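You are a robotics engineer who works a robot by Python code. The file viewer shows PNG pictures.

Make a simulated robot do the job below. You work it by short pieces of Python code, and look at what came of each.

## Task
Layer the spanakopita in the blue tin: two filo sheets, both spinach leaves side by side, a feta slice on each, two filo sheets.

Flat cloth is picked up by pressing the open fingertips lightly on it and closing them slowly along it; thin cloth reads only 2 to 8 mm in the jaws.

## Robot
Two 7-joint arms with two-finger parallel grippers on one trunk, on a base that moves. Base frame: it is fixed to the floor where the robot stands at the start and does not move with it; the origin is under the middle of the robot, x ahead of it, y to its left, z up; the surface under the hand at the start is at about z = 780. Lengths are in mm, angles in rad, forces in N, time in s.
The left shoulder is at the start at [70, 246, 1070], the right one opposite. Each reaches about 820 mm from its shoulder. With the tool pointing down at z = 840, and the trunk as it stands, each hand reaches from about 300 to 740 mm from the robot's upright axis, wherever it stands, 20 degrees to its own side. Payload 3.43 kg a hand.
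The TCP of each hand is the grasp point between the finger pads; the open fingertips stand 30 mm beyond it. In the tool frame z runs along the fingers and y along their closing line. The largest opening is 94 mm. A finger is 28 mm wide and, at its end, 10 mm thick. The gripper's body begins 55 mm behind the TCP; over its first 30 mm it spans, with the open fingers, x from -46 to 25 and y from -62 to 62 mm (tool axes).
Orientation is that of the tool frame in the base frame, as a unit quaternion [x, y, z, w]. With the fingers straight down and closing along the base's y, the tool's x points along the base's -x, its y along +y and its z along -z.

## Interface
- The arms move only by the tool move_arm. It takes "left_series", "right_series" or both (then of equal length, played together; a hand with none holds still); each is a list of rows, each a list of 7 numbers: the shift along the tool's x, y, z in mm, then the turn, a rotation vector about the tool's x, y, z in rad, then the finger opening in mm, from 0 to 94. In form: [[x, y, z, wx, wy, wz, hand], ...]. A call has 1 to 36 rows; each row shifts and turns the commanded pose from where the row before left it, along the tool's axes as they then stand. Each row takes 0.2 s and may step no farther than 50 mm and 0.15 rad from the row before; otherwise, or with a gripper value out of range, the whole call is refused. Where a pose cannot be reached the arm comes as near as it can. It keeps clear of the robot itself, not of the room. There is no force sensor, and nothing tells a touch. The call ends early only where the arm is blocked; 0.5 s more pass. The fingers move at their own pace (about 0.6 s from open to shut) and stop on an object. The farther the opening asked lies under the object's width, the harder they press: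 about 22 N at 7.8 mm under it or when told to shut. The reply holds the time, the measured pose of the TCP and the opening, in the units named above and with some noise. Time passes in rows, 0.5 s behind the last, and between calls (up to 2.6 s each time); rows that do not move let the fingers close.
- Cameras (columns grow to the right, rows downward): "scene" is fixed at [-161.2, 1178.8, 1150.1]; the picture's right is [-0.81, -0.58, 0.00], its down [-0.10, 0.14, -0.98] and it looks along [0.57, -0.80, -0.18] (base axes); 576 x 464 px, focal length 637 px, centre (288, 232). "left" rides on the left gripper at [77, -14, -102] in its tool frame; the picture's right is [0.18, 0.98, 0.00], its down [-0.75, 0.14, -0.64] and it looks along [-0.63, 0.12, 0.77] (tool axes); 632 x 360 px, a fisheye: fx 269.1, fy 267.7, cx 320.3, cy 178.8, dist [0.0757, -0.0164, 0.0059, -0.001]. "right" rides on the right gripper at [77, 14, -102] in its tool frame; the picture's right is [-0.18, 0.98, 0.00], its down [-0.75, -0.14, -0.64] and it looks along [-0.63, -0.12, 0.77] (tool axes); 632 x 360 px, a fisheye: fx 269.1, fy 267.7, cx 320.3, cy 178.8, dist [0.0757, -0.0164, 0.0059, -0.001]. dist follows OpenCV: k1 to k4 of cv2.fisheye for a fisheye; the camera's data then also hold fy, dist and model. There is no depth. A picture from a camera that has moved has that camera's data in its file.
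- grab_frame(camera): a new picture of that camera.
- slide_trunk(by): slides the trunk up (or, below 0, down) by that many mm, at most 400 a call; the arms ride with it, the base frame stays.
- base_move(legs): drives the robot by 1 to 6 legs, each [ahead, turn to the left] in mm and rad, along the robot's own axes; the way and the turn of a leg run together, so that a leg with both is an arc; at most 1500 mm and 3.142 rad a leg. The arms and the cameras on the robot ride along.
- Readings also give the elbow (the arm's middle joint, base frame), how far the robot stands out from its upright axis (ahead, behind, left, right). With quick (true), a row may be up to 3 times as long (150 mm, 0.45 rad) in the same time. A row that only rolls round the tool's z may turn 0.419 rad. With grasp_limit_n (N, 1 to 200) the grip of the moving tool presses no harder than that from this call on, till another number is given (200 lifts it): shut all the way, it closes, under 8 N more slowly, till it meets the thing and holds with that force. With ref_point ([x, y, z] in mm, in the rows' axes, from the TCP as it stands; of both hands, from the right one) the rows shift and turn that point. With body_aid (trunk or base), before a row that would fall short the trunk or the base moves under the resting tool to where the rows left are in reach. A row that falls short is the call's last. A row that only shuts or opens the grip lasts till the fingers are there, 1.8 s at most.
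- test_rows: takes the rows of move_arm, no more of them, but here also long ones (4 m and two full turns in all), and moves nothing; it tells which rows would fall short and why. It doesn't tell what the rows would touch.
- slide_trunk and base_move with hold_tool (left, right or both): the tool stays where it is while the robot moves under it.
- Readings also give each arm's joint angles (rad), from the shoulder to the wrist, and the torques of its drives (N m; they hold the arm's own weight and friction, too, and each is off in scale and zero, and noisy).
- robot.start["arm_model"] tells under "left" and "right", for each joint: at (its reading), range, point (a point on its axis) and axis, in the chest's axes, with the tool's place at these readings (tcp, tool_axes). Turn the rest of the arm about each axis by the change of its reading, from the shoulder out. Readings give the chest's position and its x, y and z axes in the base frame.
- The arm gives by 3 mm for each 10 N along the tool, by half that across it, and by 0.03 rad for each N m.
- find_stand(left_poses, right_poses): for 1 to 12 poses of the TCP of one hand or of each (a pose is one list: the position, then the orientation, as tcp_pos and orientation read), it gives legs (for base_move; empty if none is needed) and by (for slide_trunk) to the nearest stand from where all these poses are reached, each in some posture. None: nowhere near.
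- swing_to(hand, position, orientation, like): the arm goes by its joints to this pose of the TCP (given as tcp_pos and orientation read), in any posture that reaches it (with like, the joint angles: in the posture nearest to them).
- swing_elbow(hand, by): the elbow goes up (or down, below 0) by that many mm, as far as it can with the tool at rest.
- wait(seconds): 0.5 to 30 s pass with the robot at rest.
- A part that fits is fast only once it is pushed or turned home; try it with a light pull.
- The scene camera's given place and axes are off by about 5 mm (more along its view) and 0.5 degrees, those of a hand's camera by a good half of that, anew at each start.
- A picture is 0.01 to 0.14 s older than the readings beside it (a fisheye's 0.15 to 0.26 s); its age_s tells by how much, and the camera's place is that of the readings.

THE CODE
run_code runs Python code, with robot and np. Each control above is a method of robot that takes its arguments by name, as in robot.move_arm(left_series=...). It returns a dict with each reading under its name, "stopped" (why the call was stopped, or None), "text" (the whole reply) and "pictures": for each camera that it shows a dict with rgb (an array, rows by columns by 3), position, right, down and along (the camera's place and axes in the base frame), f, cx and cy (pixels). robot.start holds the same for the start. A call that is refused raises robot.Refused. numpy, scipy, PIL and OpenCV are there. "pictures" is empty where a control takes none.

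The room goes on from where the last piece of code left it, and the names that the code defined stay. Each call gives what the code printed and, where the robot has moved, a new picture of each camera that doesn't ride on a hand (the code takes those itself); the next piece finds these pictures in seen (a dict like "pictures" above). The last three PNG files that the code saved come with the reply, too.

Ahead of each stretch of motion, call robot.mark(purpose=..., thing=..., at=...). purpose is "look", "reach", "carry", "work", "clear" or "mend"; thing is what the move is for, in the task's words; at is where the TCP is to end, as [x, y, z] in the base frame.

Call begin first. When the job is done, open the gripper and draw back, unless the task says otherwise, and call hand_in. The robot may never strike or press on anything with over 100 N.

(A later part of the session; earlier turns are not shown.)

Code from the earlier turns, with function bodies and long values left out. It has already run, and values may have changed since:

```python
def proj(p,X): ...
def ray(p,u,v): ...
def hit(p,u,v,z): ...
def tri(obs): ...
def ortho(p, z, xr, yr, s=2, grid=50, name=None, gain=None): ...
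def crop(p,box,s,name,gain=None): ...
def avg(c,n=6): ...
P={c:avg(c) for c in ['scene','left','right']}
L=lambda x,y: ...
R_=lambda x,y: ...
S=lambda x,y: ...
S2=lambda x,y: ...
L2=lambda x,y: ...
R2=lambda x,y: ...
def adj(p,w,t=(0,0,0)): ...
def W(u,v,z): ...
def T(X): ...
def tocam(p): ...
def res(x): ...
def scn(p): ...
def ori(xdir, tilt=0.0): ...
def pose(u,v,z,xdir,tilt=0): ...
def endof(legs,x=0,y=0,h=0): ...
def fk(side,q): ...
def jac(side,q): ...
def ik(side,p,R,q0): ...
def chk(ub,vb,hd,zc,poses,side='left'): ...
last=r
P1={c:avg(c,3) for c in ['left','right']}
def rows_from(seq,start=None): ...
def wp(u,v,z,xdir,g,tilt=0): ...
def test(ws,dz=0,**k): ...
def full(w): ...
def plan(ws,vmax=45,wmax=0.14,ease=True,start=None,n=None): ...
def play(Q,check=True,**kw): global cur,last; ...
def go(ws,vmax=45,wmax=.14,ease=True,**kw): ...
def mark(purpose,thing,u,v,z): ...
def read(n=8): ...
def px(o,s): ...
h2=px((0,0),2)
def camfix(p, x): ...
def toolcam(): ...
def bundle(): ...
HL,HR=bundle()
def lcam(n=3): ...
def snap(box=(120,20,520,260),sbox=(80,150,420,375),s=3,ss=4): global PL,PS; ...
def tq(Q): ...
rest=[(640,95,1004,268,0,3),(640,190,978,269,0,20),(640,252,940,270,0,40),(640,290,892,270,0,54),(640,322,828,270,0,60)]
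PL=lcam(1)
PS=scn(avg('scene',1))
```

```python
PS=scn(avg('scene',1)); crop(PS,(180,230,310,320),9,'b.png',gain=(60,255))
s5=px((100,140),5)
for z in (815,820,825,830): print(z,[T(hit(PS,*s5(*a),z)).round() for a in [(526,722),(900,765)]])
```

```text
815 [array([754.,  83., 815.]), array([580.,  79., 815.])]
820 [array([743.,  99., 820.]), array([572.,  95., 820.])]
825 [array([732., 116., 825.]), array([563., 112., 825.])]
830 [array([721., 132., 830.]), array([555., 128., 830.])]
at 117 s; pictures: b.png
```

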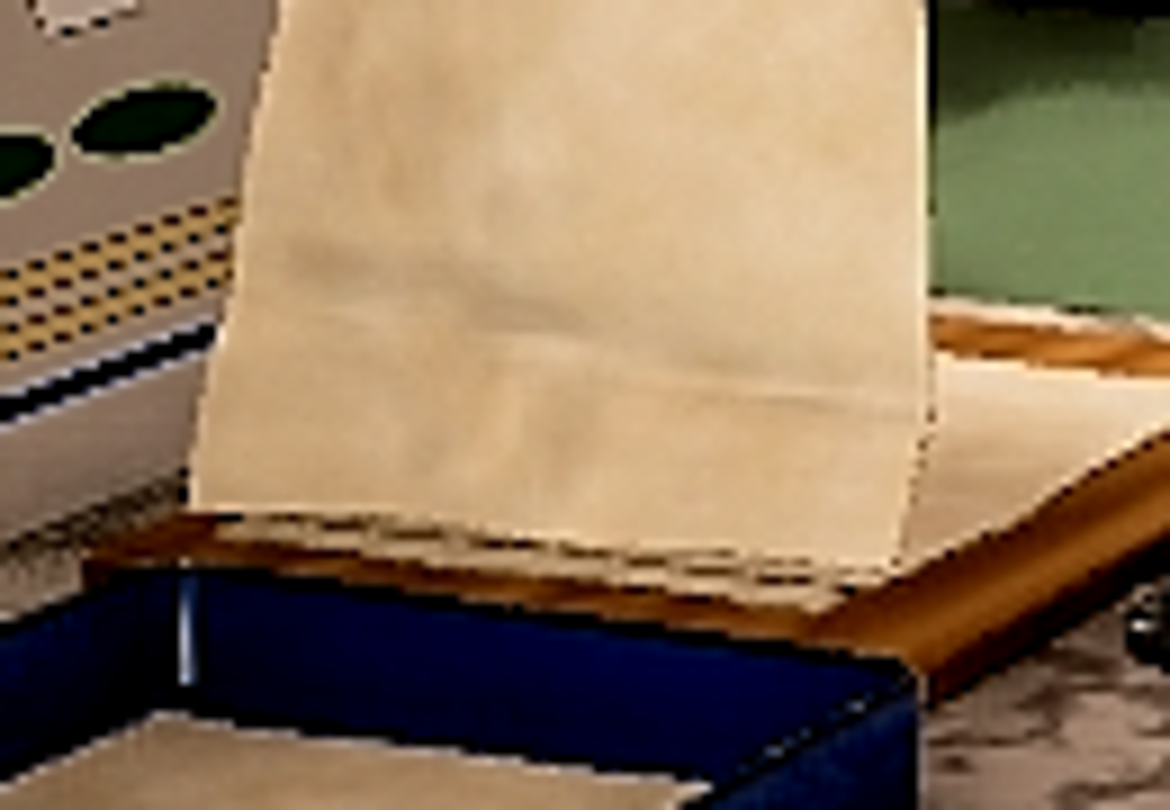

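```python
mark('carry','second filo sheet',639,323,829)
r=go([(641,90,1003,267,0,17),(640,145,992,268,0,21),(639,206,977,269,0,30),(639,260,940,270,0,44),(639,293,893,270,0,54)],vmax=19,wmax=.1)
PL=lcam(1); PS=scn(avg('scene',1)); crop(PL,(120,0,520,260),3,'a.png'); crop(PS,(100,230,320,385),5,'b.png')
ortho(tocam(PL),812,(500,780),(100,440),3,name='c.png',grid=20,gain=(40,230))
```

```text
t 120.8 stop None tcp [637.9 295.8 892.6] cmd [639. 293. 893. 270.   0.  54.] rot err [-0.002 -0.004  0.001] open 7.4 tq [1.45, -13.1, -2.07, -3.25, 0.02, -0.43, 0.13]
at 121 s; pictures: scene, a.png, b.png, c.png
```

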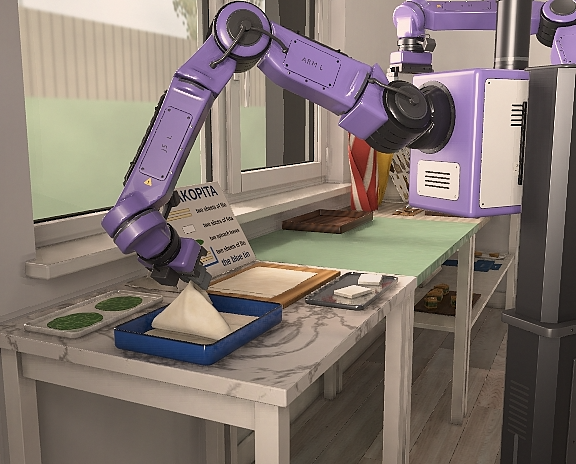

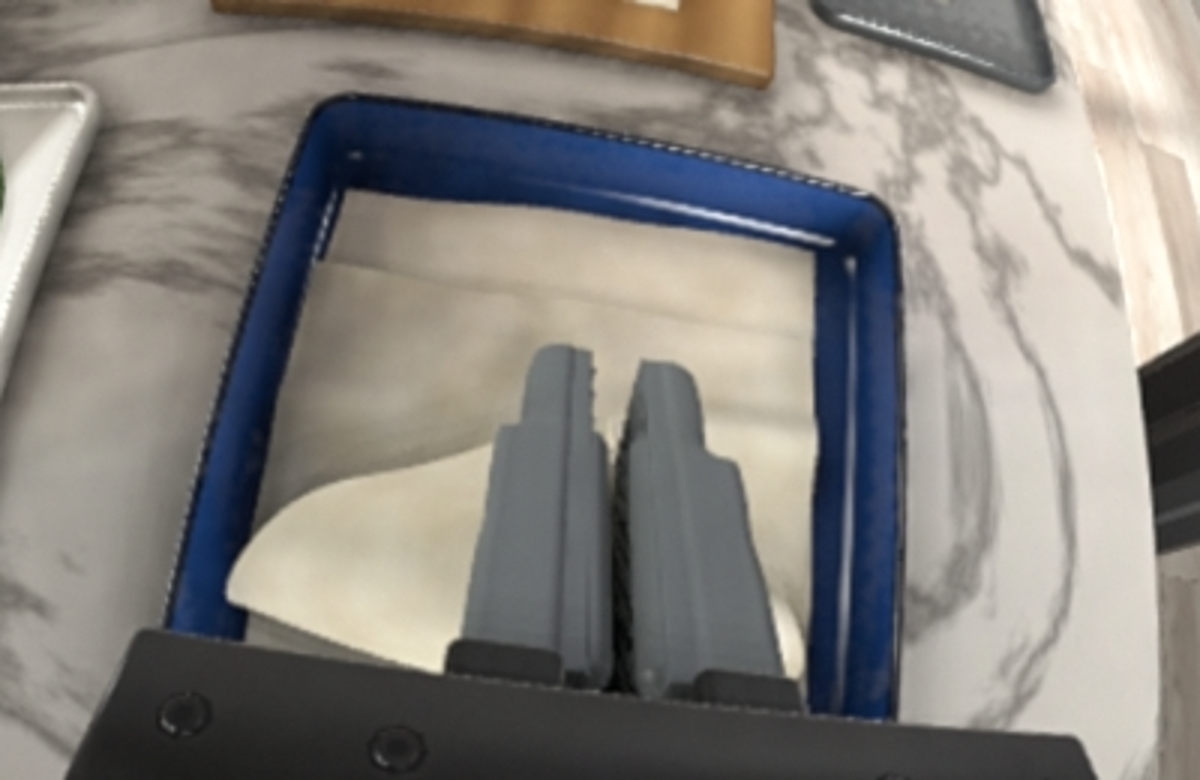

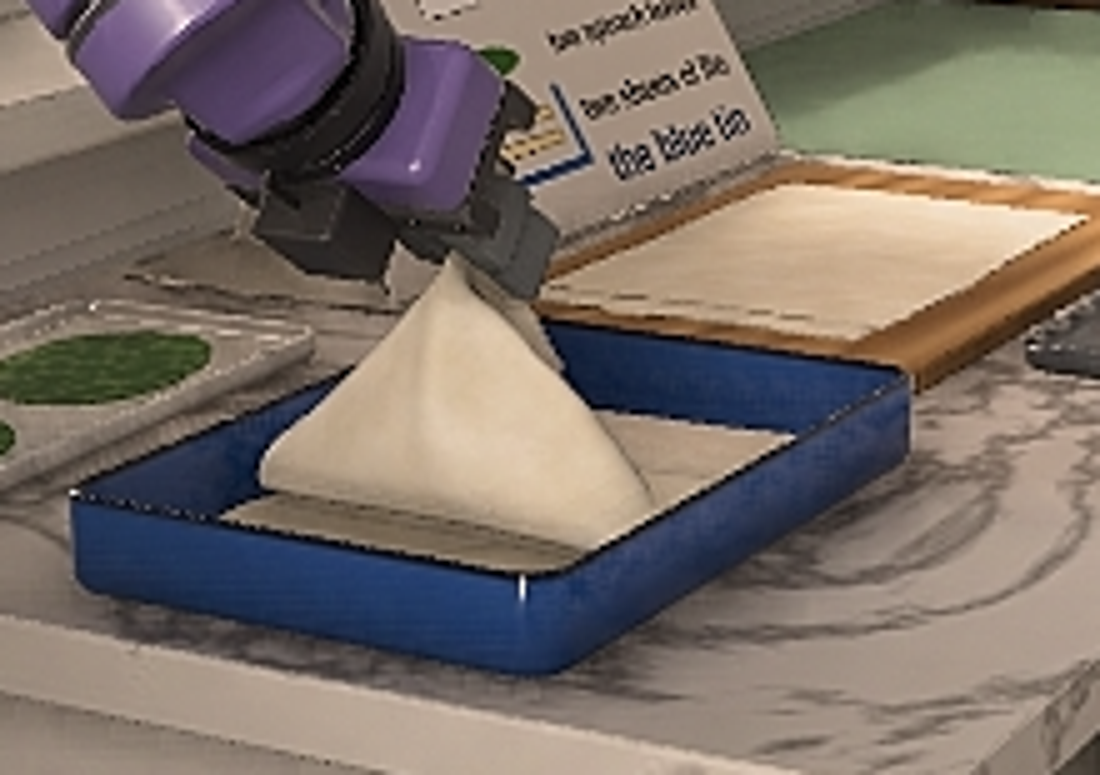

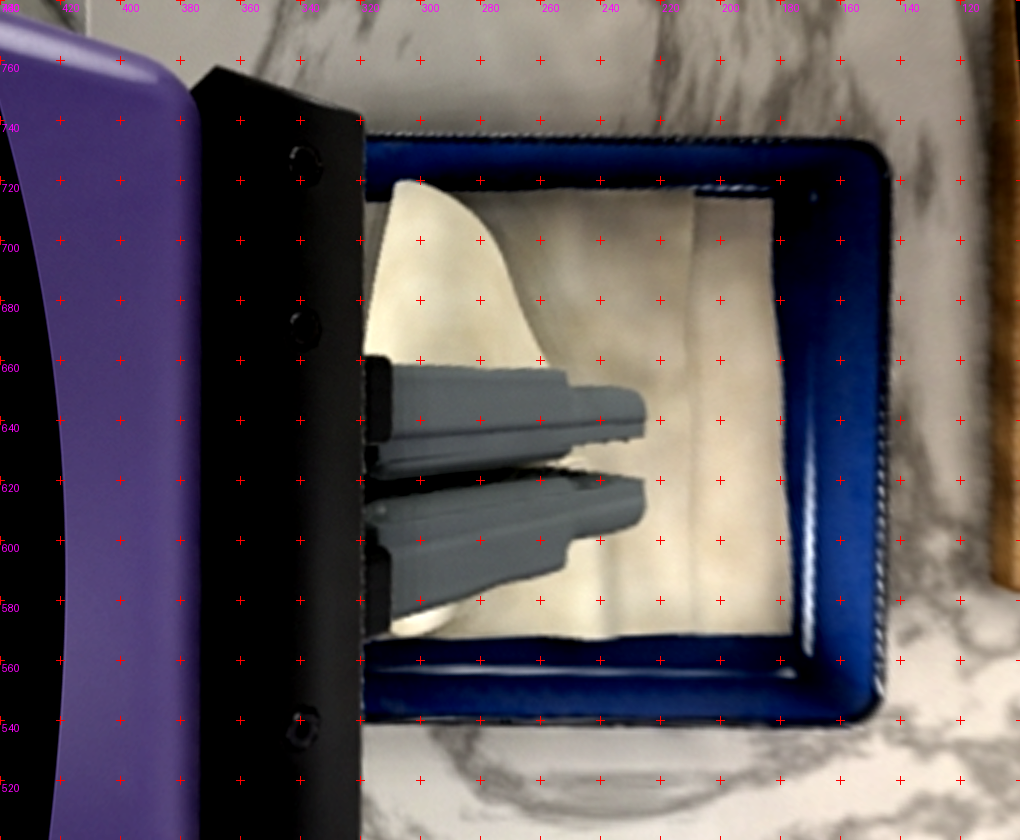

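```python
mark('mend','second filo sheet, 35 mm too far left',641,86,1003)
r=go([(640,235,965,269,0,35),(642,150,1030,268,0,22),(642,88,1028,267,0,16),(641,86,1003,267,0,17)],vmax=26,wmax=.11)
PS=scn(avg('scene',1)); crop(PS,(100,140,340,385),5,'b.png')
```

```text
t 124.3 stop None tcp [ 639.4   86.8 1004.8] cmd [ 641.   86. 1003.  267.    0.   17.] rot err [-0.    -0.001  0.006] open 7.4 tq [7.76, -2.22, -4.15, -4.69, -0.02, -0.16, 0.24]
at 124 s; pictures: scene, b.png
```

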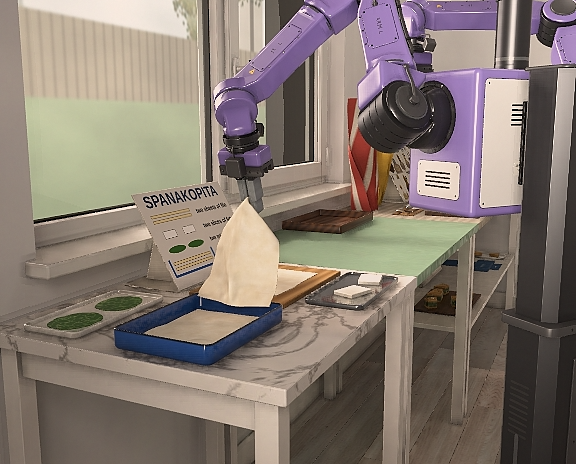

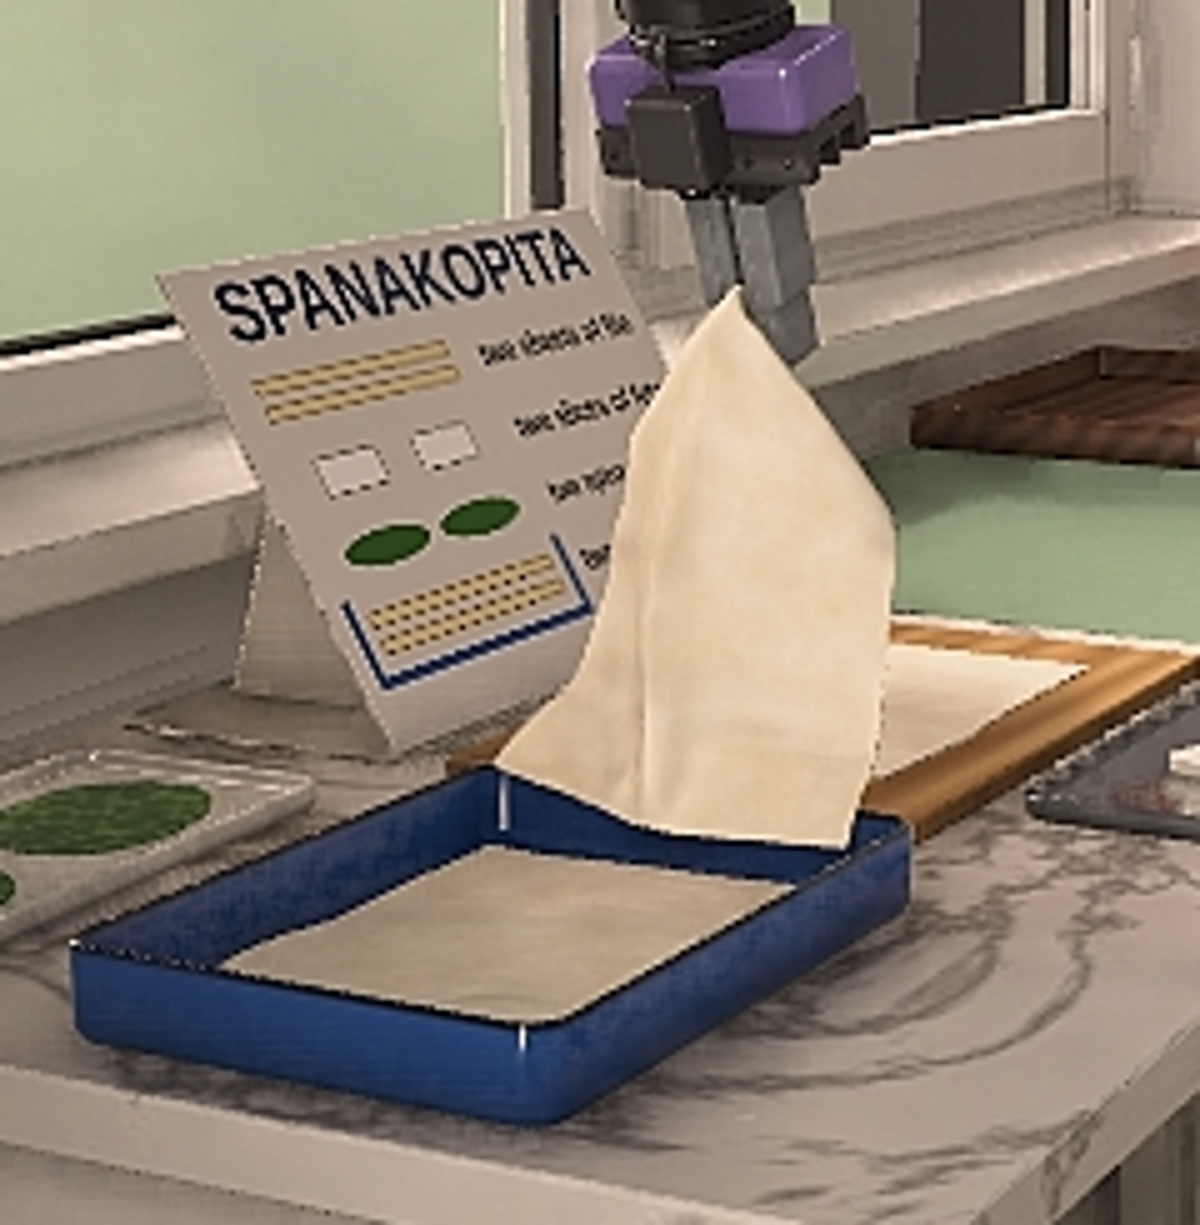

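```python
mark('mend','second filo sheet, edge caught on the rim',641,74,1034)
r=go([(641,82,1026,267,0,17),(641,74,1035,267,0,17)],vmax=12,wmax=.11)
PS=scn(avg('scene',1)); crop(PS,(160,170,340,340),6,'b.png')
```

```text
t 126.1 stop None tcp [ 642.3   74.8 1037.8] cmd [ 641.   74. 1035.  267.    0.   17.] rot err [-0.    -0.001  0.006] open 7.4 tq [8.23, -2.14, -4.6, -5.5, 0.03, -0.16, 0.29]
at 126 s; pictures: scene, b.png
```

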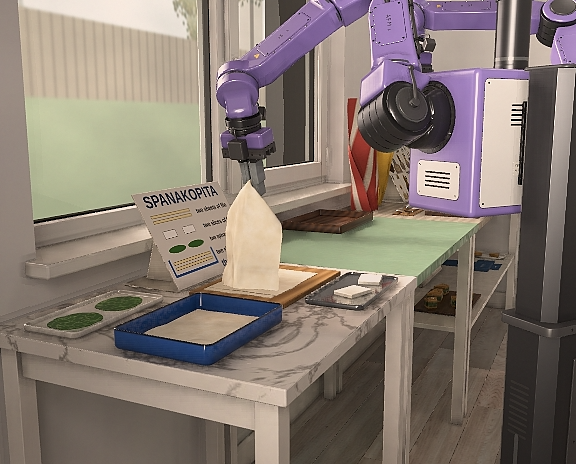

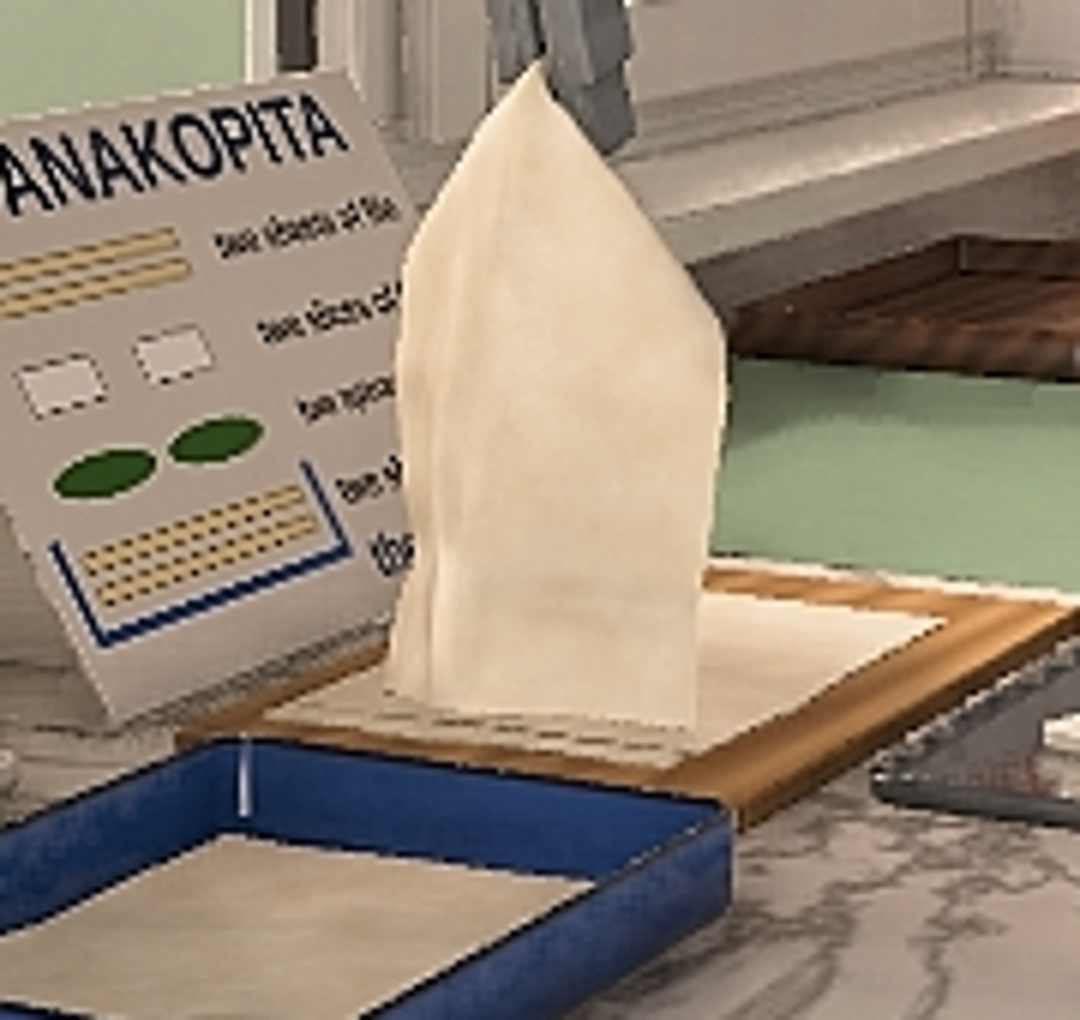

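```python
PL=lcam(1); PS=scn(avg('scene',1)); crop(PL,(190,70,430,200),5,'a.png',gain=(60,255)); crop(PS,(160,170,340,340),6,'b.png')
```

```text
at 129 s; pictures: a.png, b.png
```

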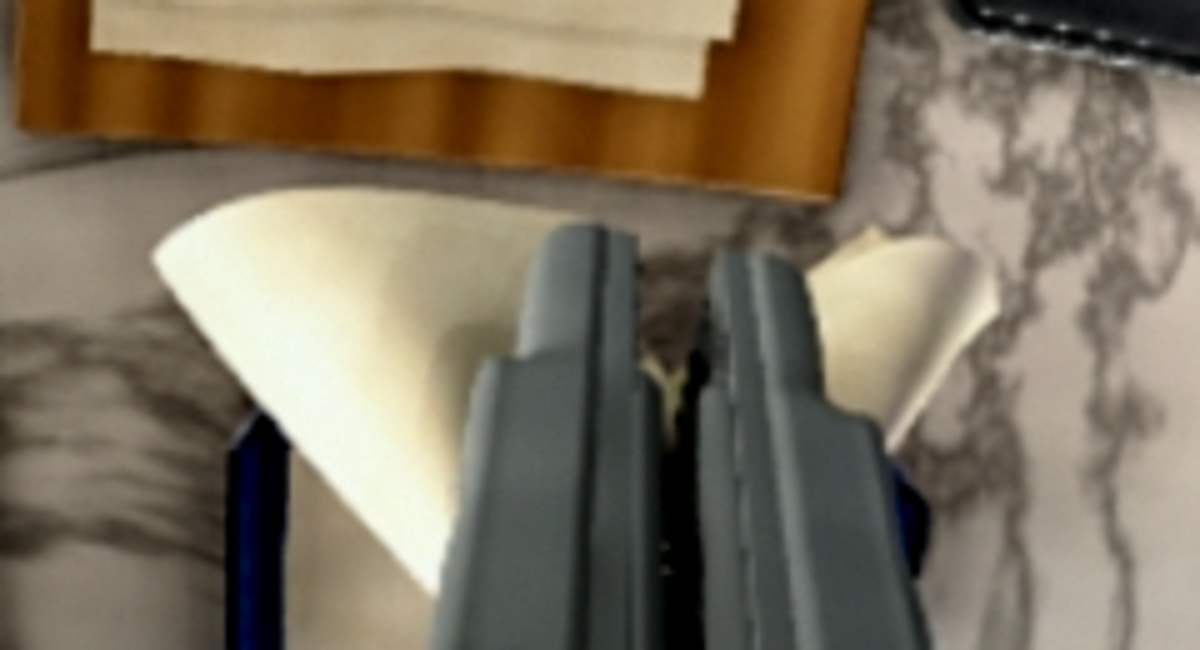

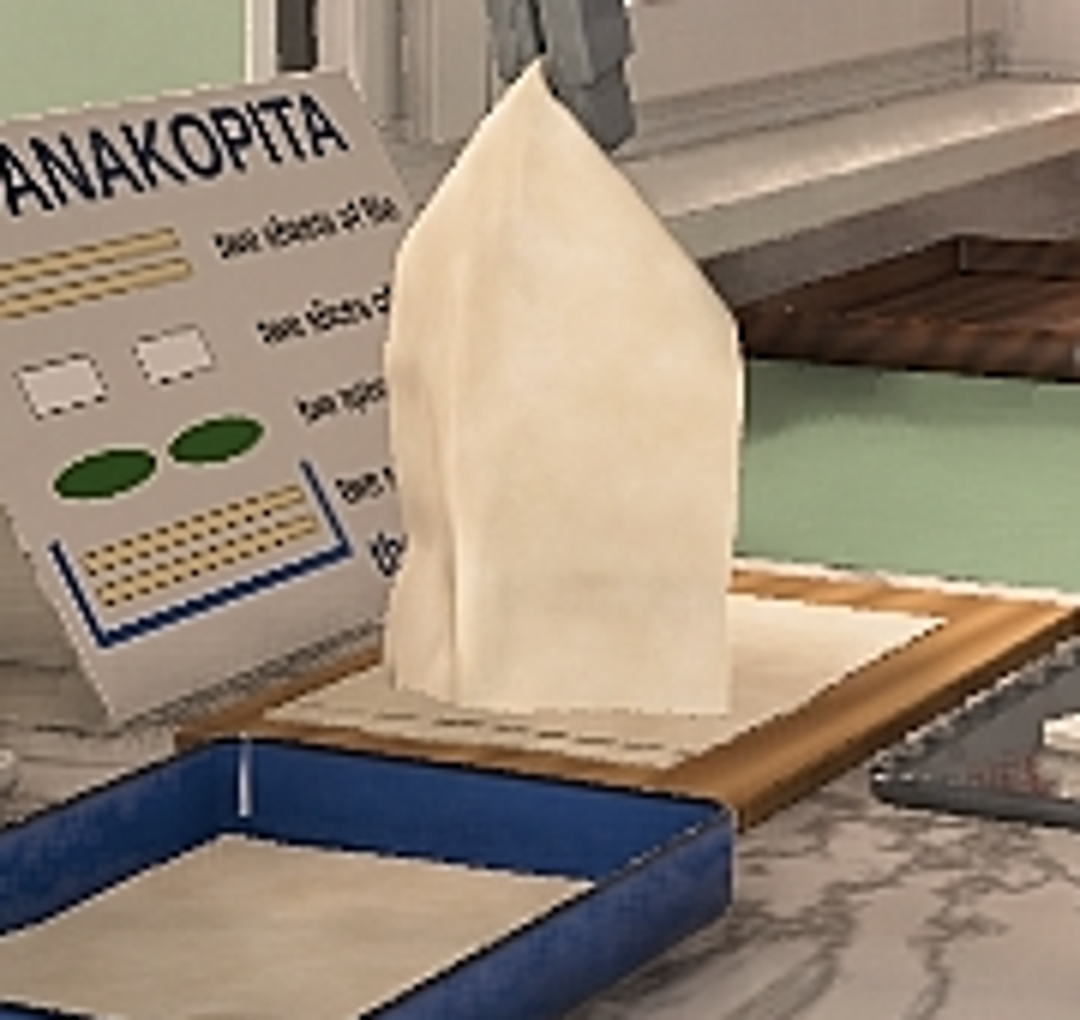

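```python
mark('carry','second filo sheet',639,330,829)
r=go([(641,75,1003,268,0,17),(640,110,995,268,0,19),(640,150,985,269,0,22),(639,190,950,270,0,32),(639,238,895,270,0,50)],vmax=18,wmax=.1)
PL=lcam(1); PS=scn(avg('scene',1)); crop(PL,(120,0,520,260),3,'a.png'); crop(PS,(100,230,320,385),5,'b.png')
```

```text
t 132.7 stop None tcp [637.7 238.3 895.5] cmd [639. 238. 895. 270.   0.  50.] rot err [0.005 0.001 0.001] open 7.4 tq [3.7, -10.97, -2.19, -2.85, 0.09, -0.45, 0.18]
at 133 s; pictures: scene, a.png, b.png
```

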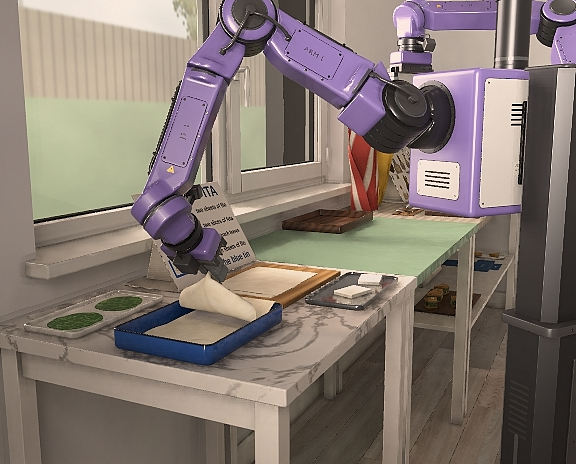

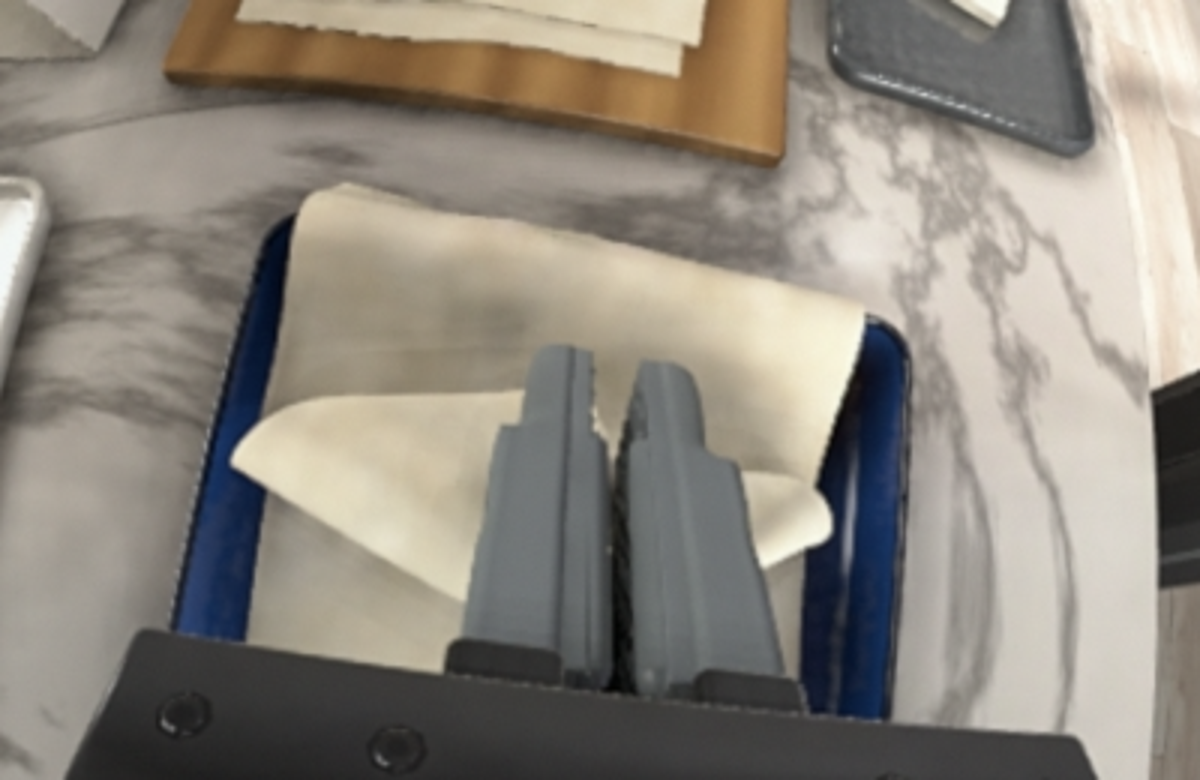

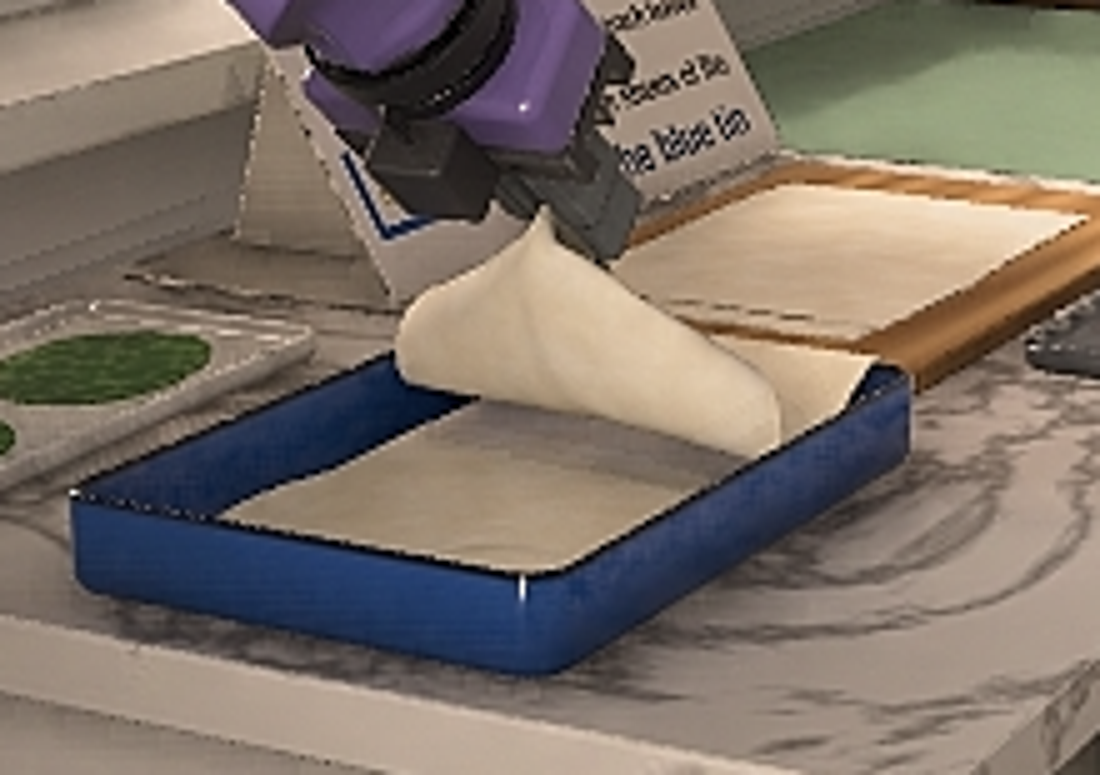

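```python
r=go([(639,283,858,270,0,57),(639,326,831,270,0,60)],vmax=16,wmax=.1)
PL=lcam(1); PS=scn(avg('scene',1)); crop(PL,(120,0,520,260),3,'a.png'); crop(PS,(60,230,320,385),5,'b.png')
ortho(tocam(PL),788,(500,780),(100,440),3,name='c.png',grid=20,gain=(40,230))
```

```text
t 135.8 stop None tcp [640.7 328.4 832.4] cmd [639. 326. 831. 270.   0.  60.] rot err [ 0.004 -0.003  0.004] open 7.4 tq [0.18, -13.74, -1.21, -4.16, 0.05, -0.51, 0.26]
at 136 s; pictures: scene, a.png, b.png, c.png
```

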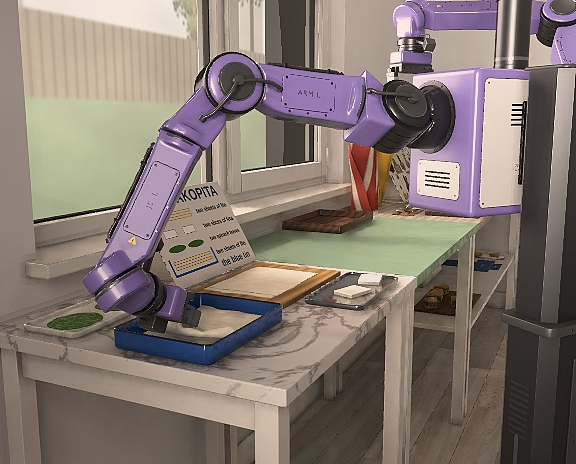

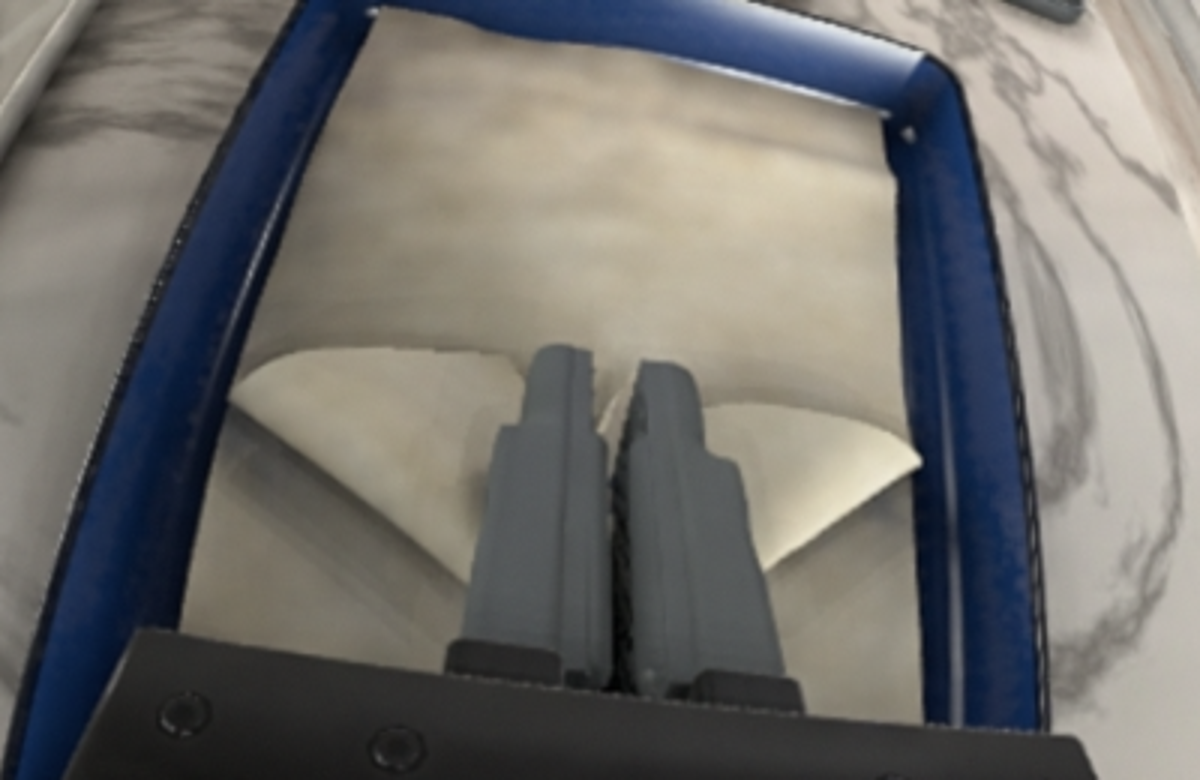

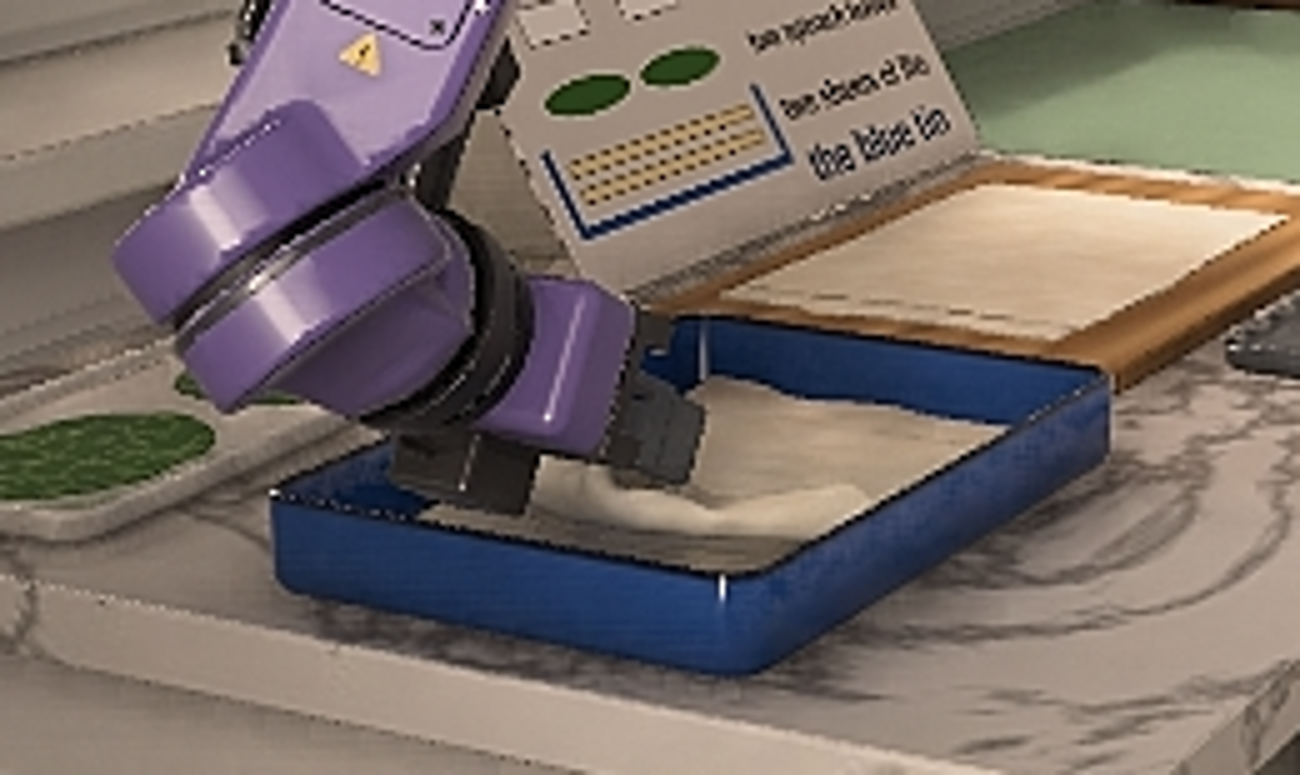

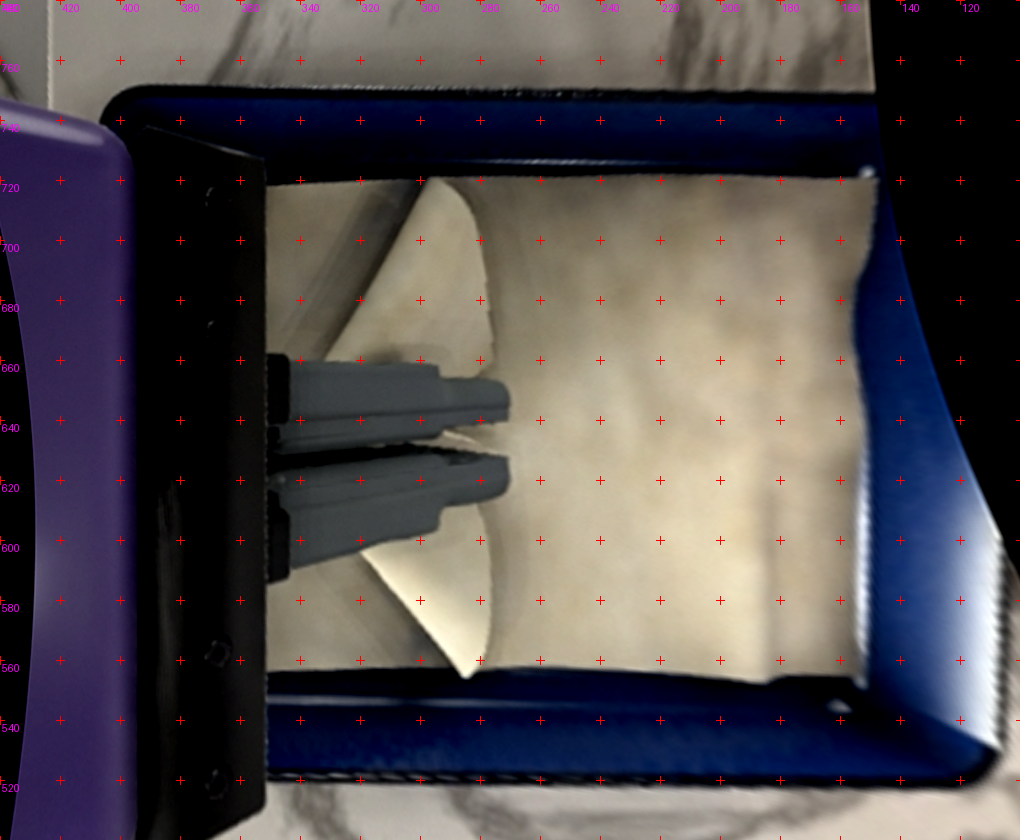

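```python
mark('clear','second filo sheet',640,315,885)
Q=[[639,326,831,270,20,60],[639,328,835,270,45,60],[639,332,848,270,60,57],[639,332,866,270,60,51],[639,326,882,270,60,44],[640,316,890,270,60,37]]
r=play(np.array(Q,float))
PL=lcam(2); PS=scn(avg('scene',2)); crop(PL,(170,40,470,240),4,'a.png',gain=(40,230)); crop(PS,(100,270,300,375),6,'b.png')
ortho(tocam(PL),792,(530,750),(220,410),5,name='c.png',grid=20,gain=(40,230))
```

```text
t 137.9 stop None tcp [640.5 318.  890.6] cmd [640. 316. 890. 270.  60.  37.] rot err [-0.001  0.001  0.002] open 60.3 tq [3.01, -11.98, -3.67, -3.48, -0.12, -0.45, 0.24]
at 138 s; pictures: scene, a.png, b.png, c.png
```

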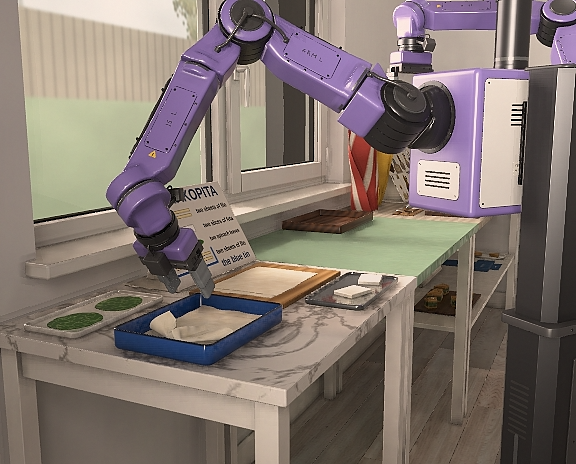

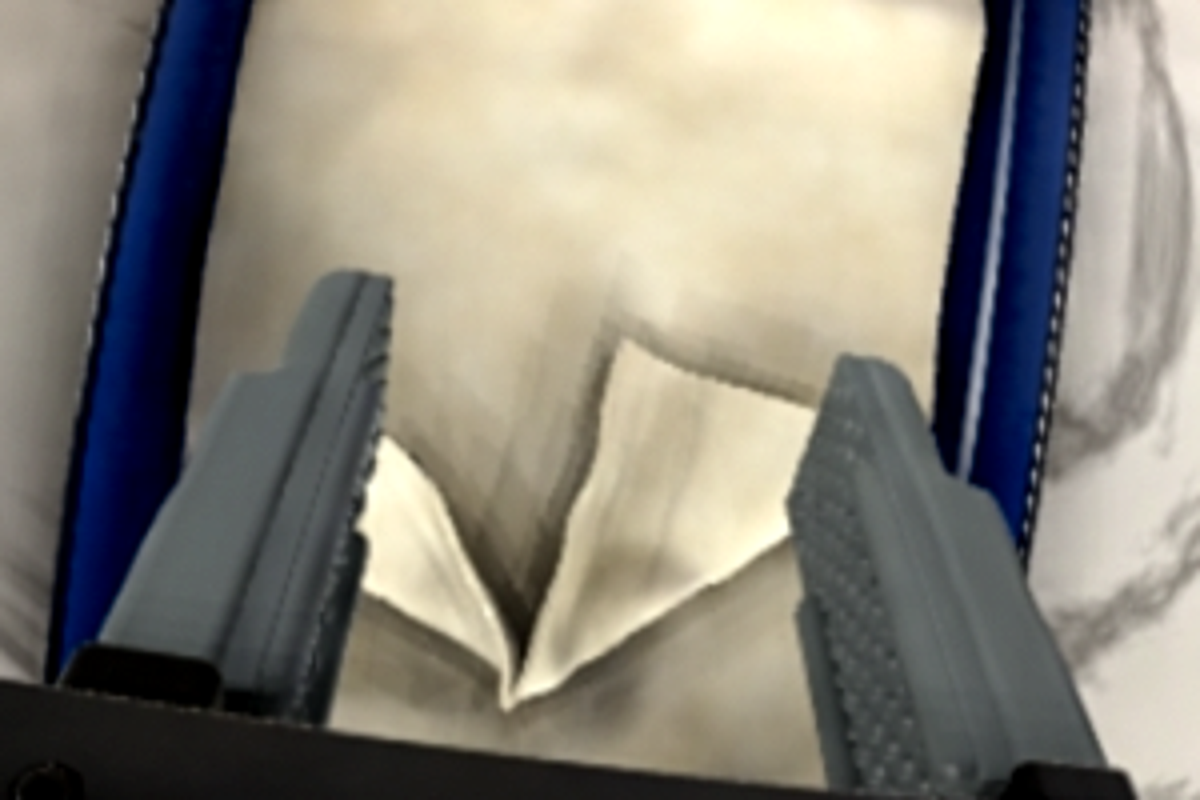

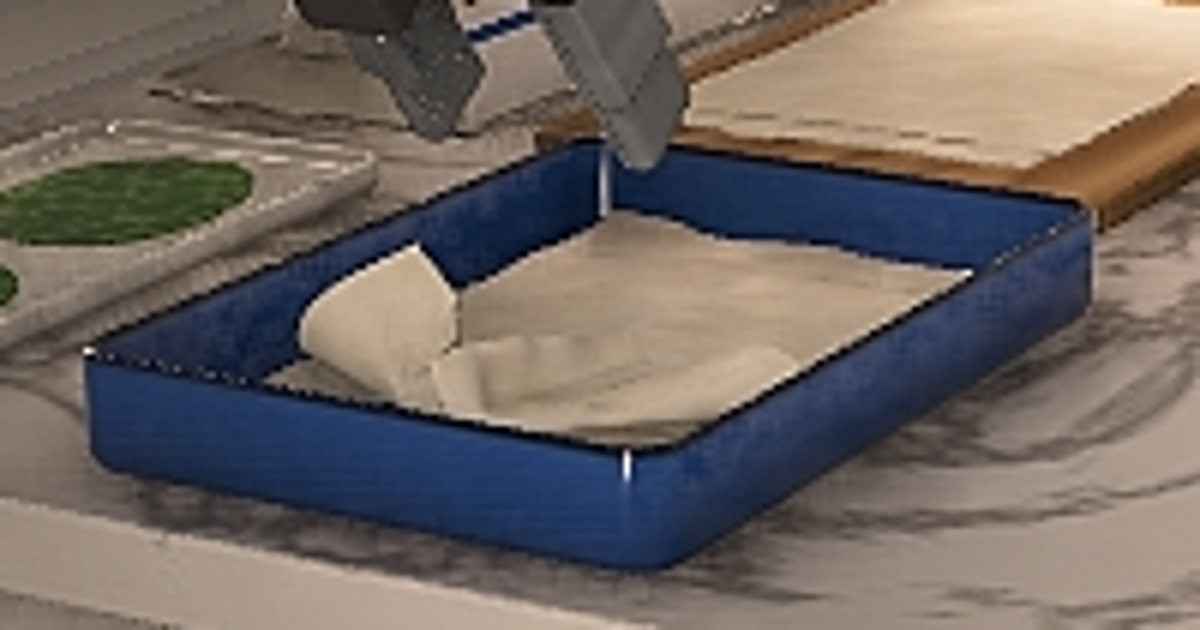

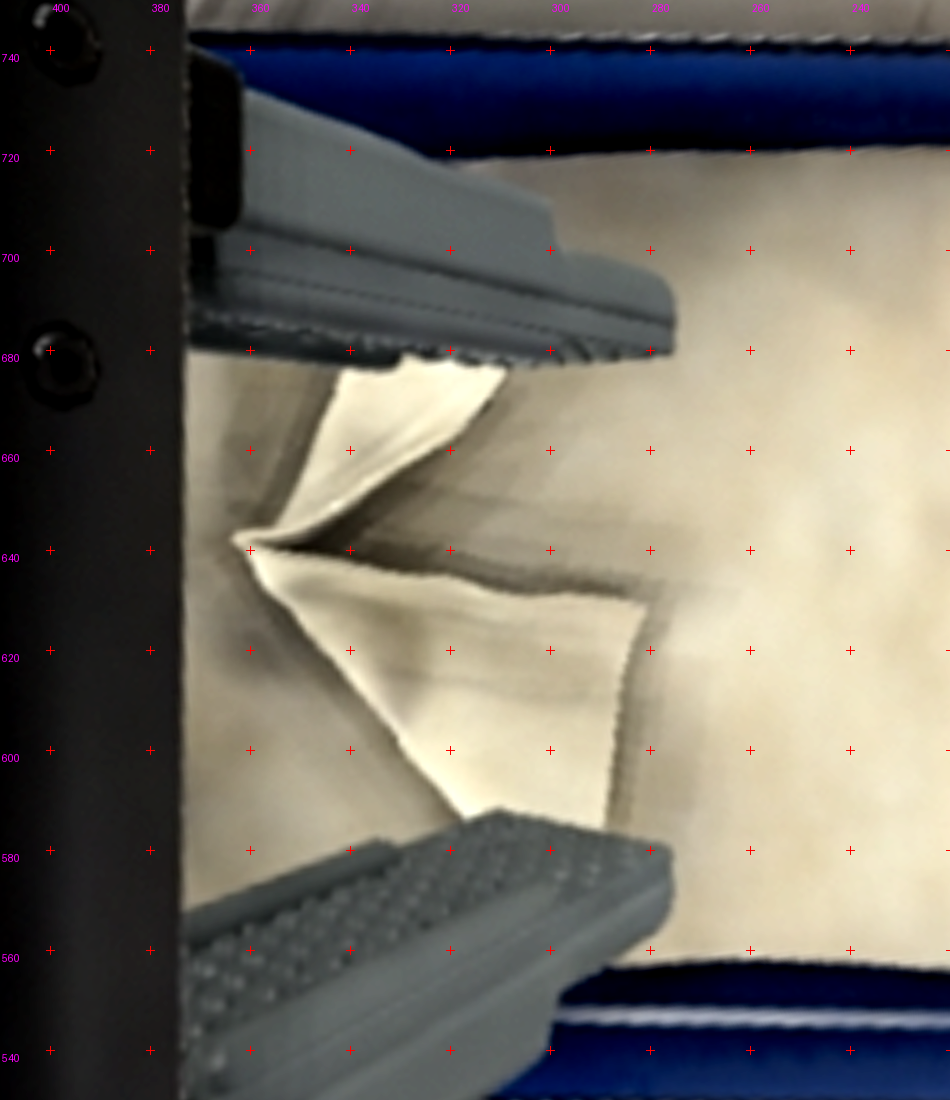

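```python
mark('work','spread the folded corners of the second filo sheet',632,368,822)
Q1=plan([(647,285,872,270,15,16),(651,280,840,270,0,2),(651,283,823,270,0,0)],vmax=26,wmax=.13)
Q2=[[650,292,822.5,270,0,0],[648,302,822.5,270,8,0],[645,309,822.5,270,24,0],[642,315,822.5,270,40,0],[639,321,822.5,270,56,0],[636,327,822.5,270,72,0],[634,333,822.5,270,86,0],[632,341,822.5,270,94,0],[631,351,822,270,94,0],[630,360,822,270,94,0],[630,366,822,270,94,0]]
r=play(np.vstack([Q1,Q2]))
PL=lcam(1); PS=scn(avg('scene',2)); crop(PL,(0,0,632,360),2,'a.png'); crop(PS,(100,250,300,385),6,'b.png')
```

```text
t 142.1 stop None tcp [628.9 367.3 824.1] cmd [630. 366. 822. 270.  94.   0.] rot err [-0.005  0.004 -0.002] open 93.4 tq [4.93, -6.63, -5.91, -2.29, -0.1, -0.02, 0.15]
at 142 s; pictures: scene, a.png, b.png
```

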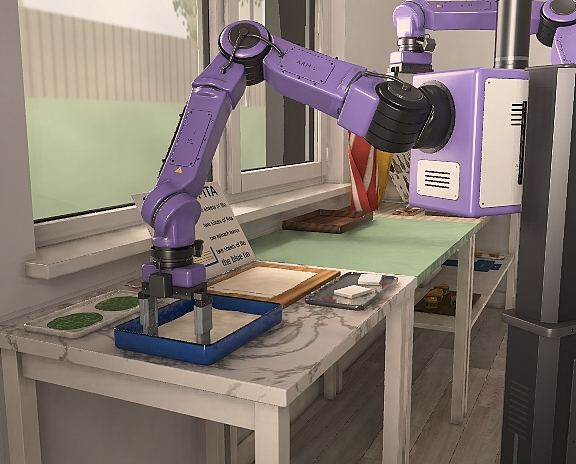

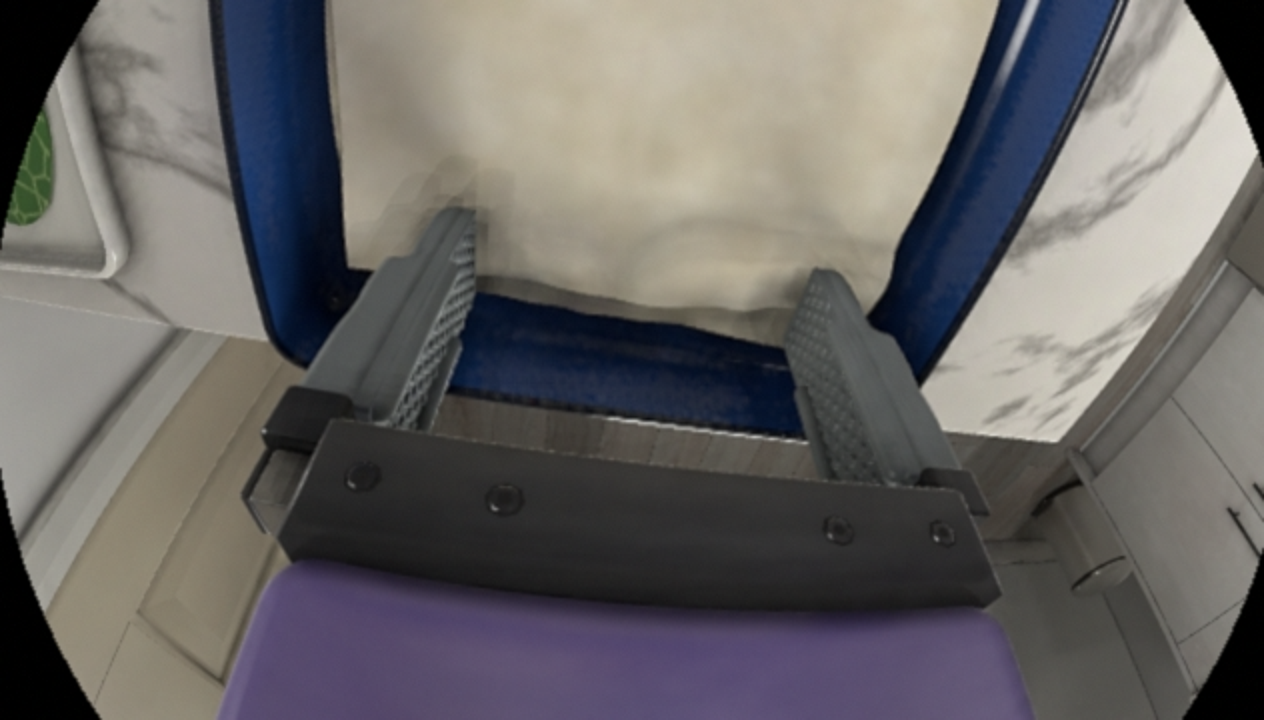

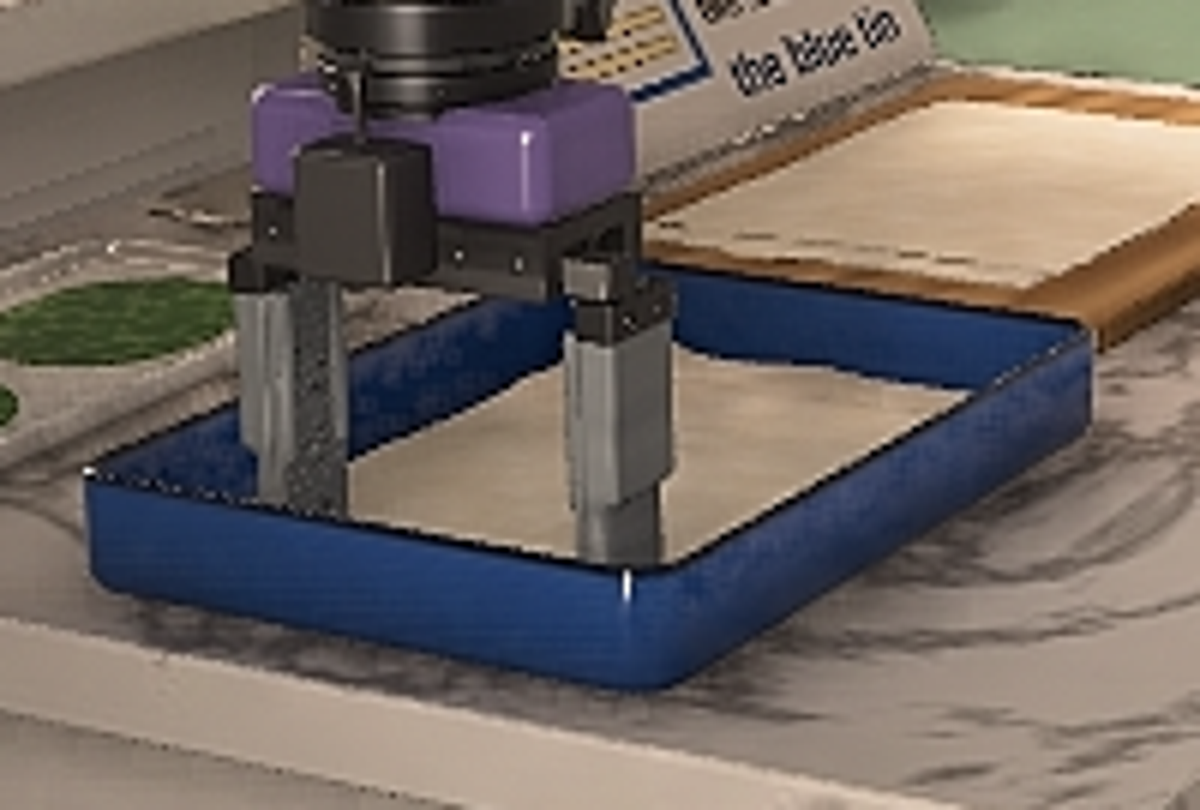

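```python
X,e=tri([(scn(P['scene']),49.5,265),(camfix(P1['left'],HL),*h2(1108,318))]); print('sill',T(X).round(),e)
mark('reach','left spinach leaf',889,327,813)
r=go([(634,362,858,268,94),(740,340,895,228,80),(870,328,880,185,66),(889,327,858,180,64)],vmax=42)
PL=lcam(3); PS=scn(avg('scene',2)); crop(PL,(0,0,632,360),2,'a.png'); crop(PS,(0,200,300,385),4,'b.png')
ortho(tocam(PL),785,(810,980),(130,420),4,name='c.png',grid=20)
```

```text
sill [963. 295. 874.] [array([2.5, 3.2]), array([3. , 3.8])]
t 145.6 stop None tcp [886.5 329.8 858.4] cmd [889. 327. 858. 180.  64.   0.] rot err [0.004 0.    0.002] open 64.1 tq [10.97, -4.18, -4.35, -5.59, -0.2, -0.05, 0.25]
at 146 s; pictures: scene, a.png, b.png, c.png
```

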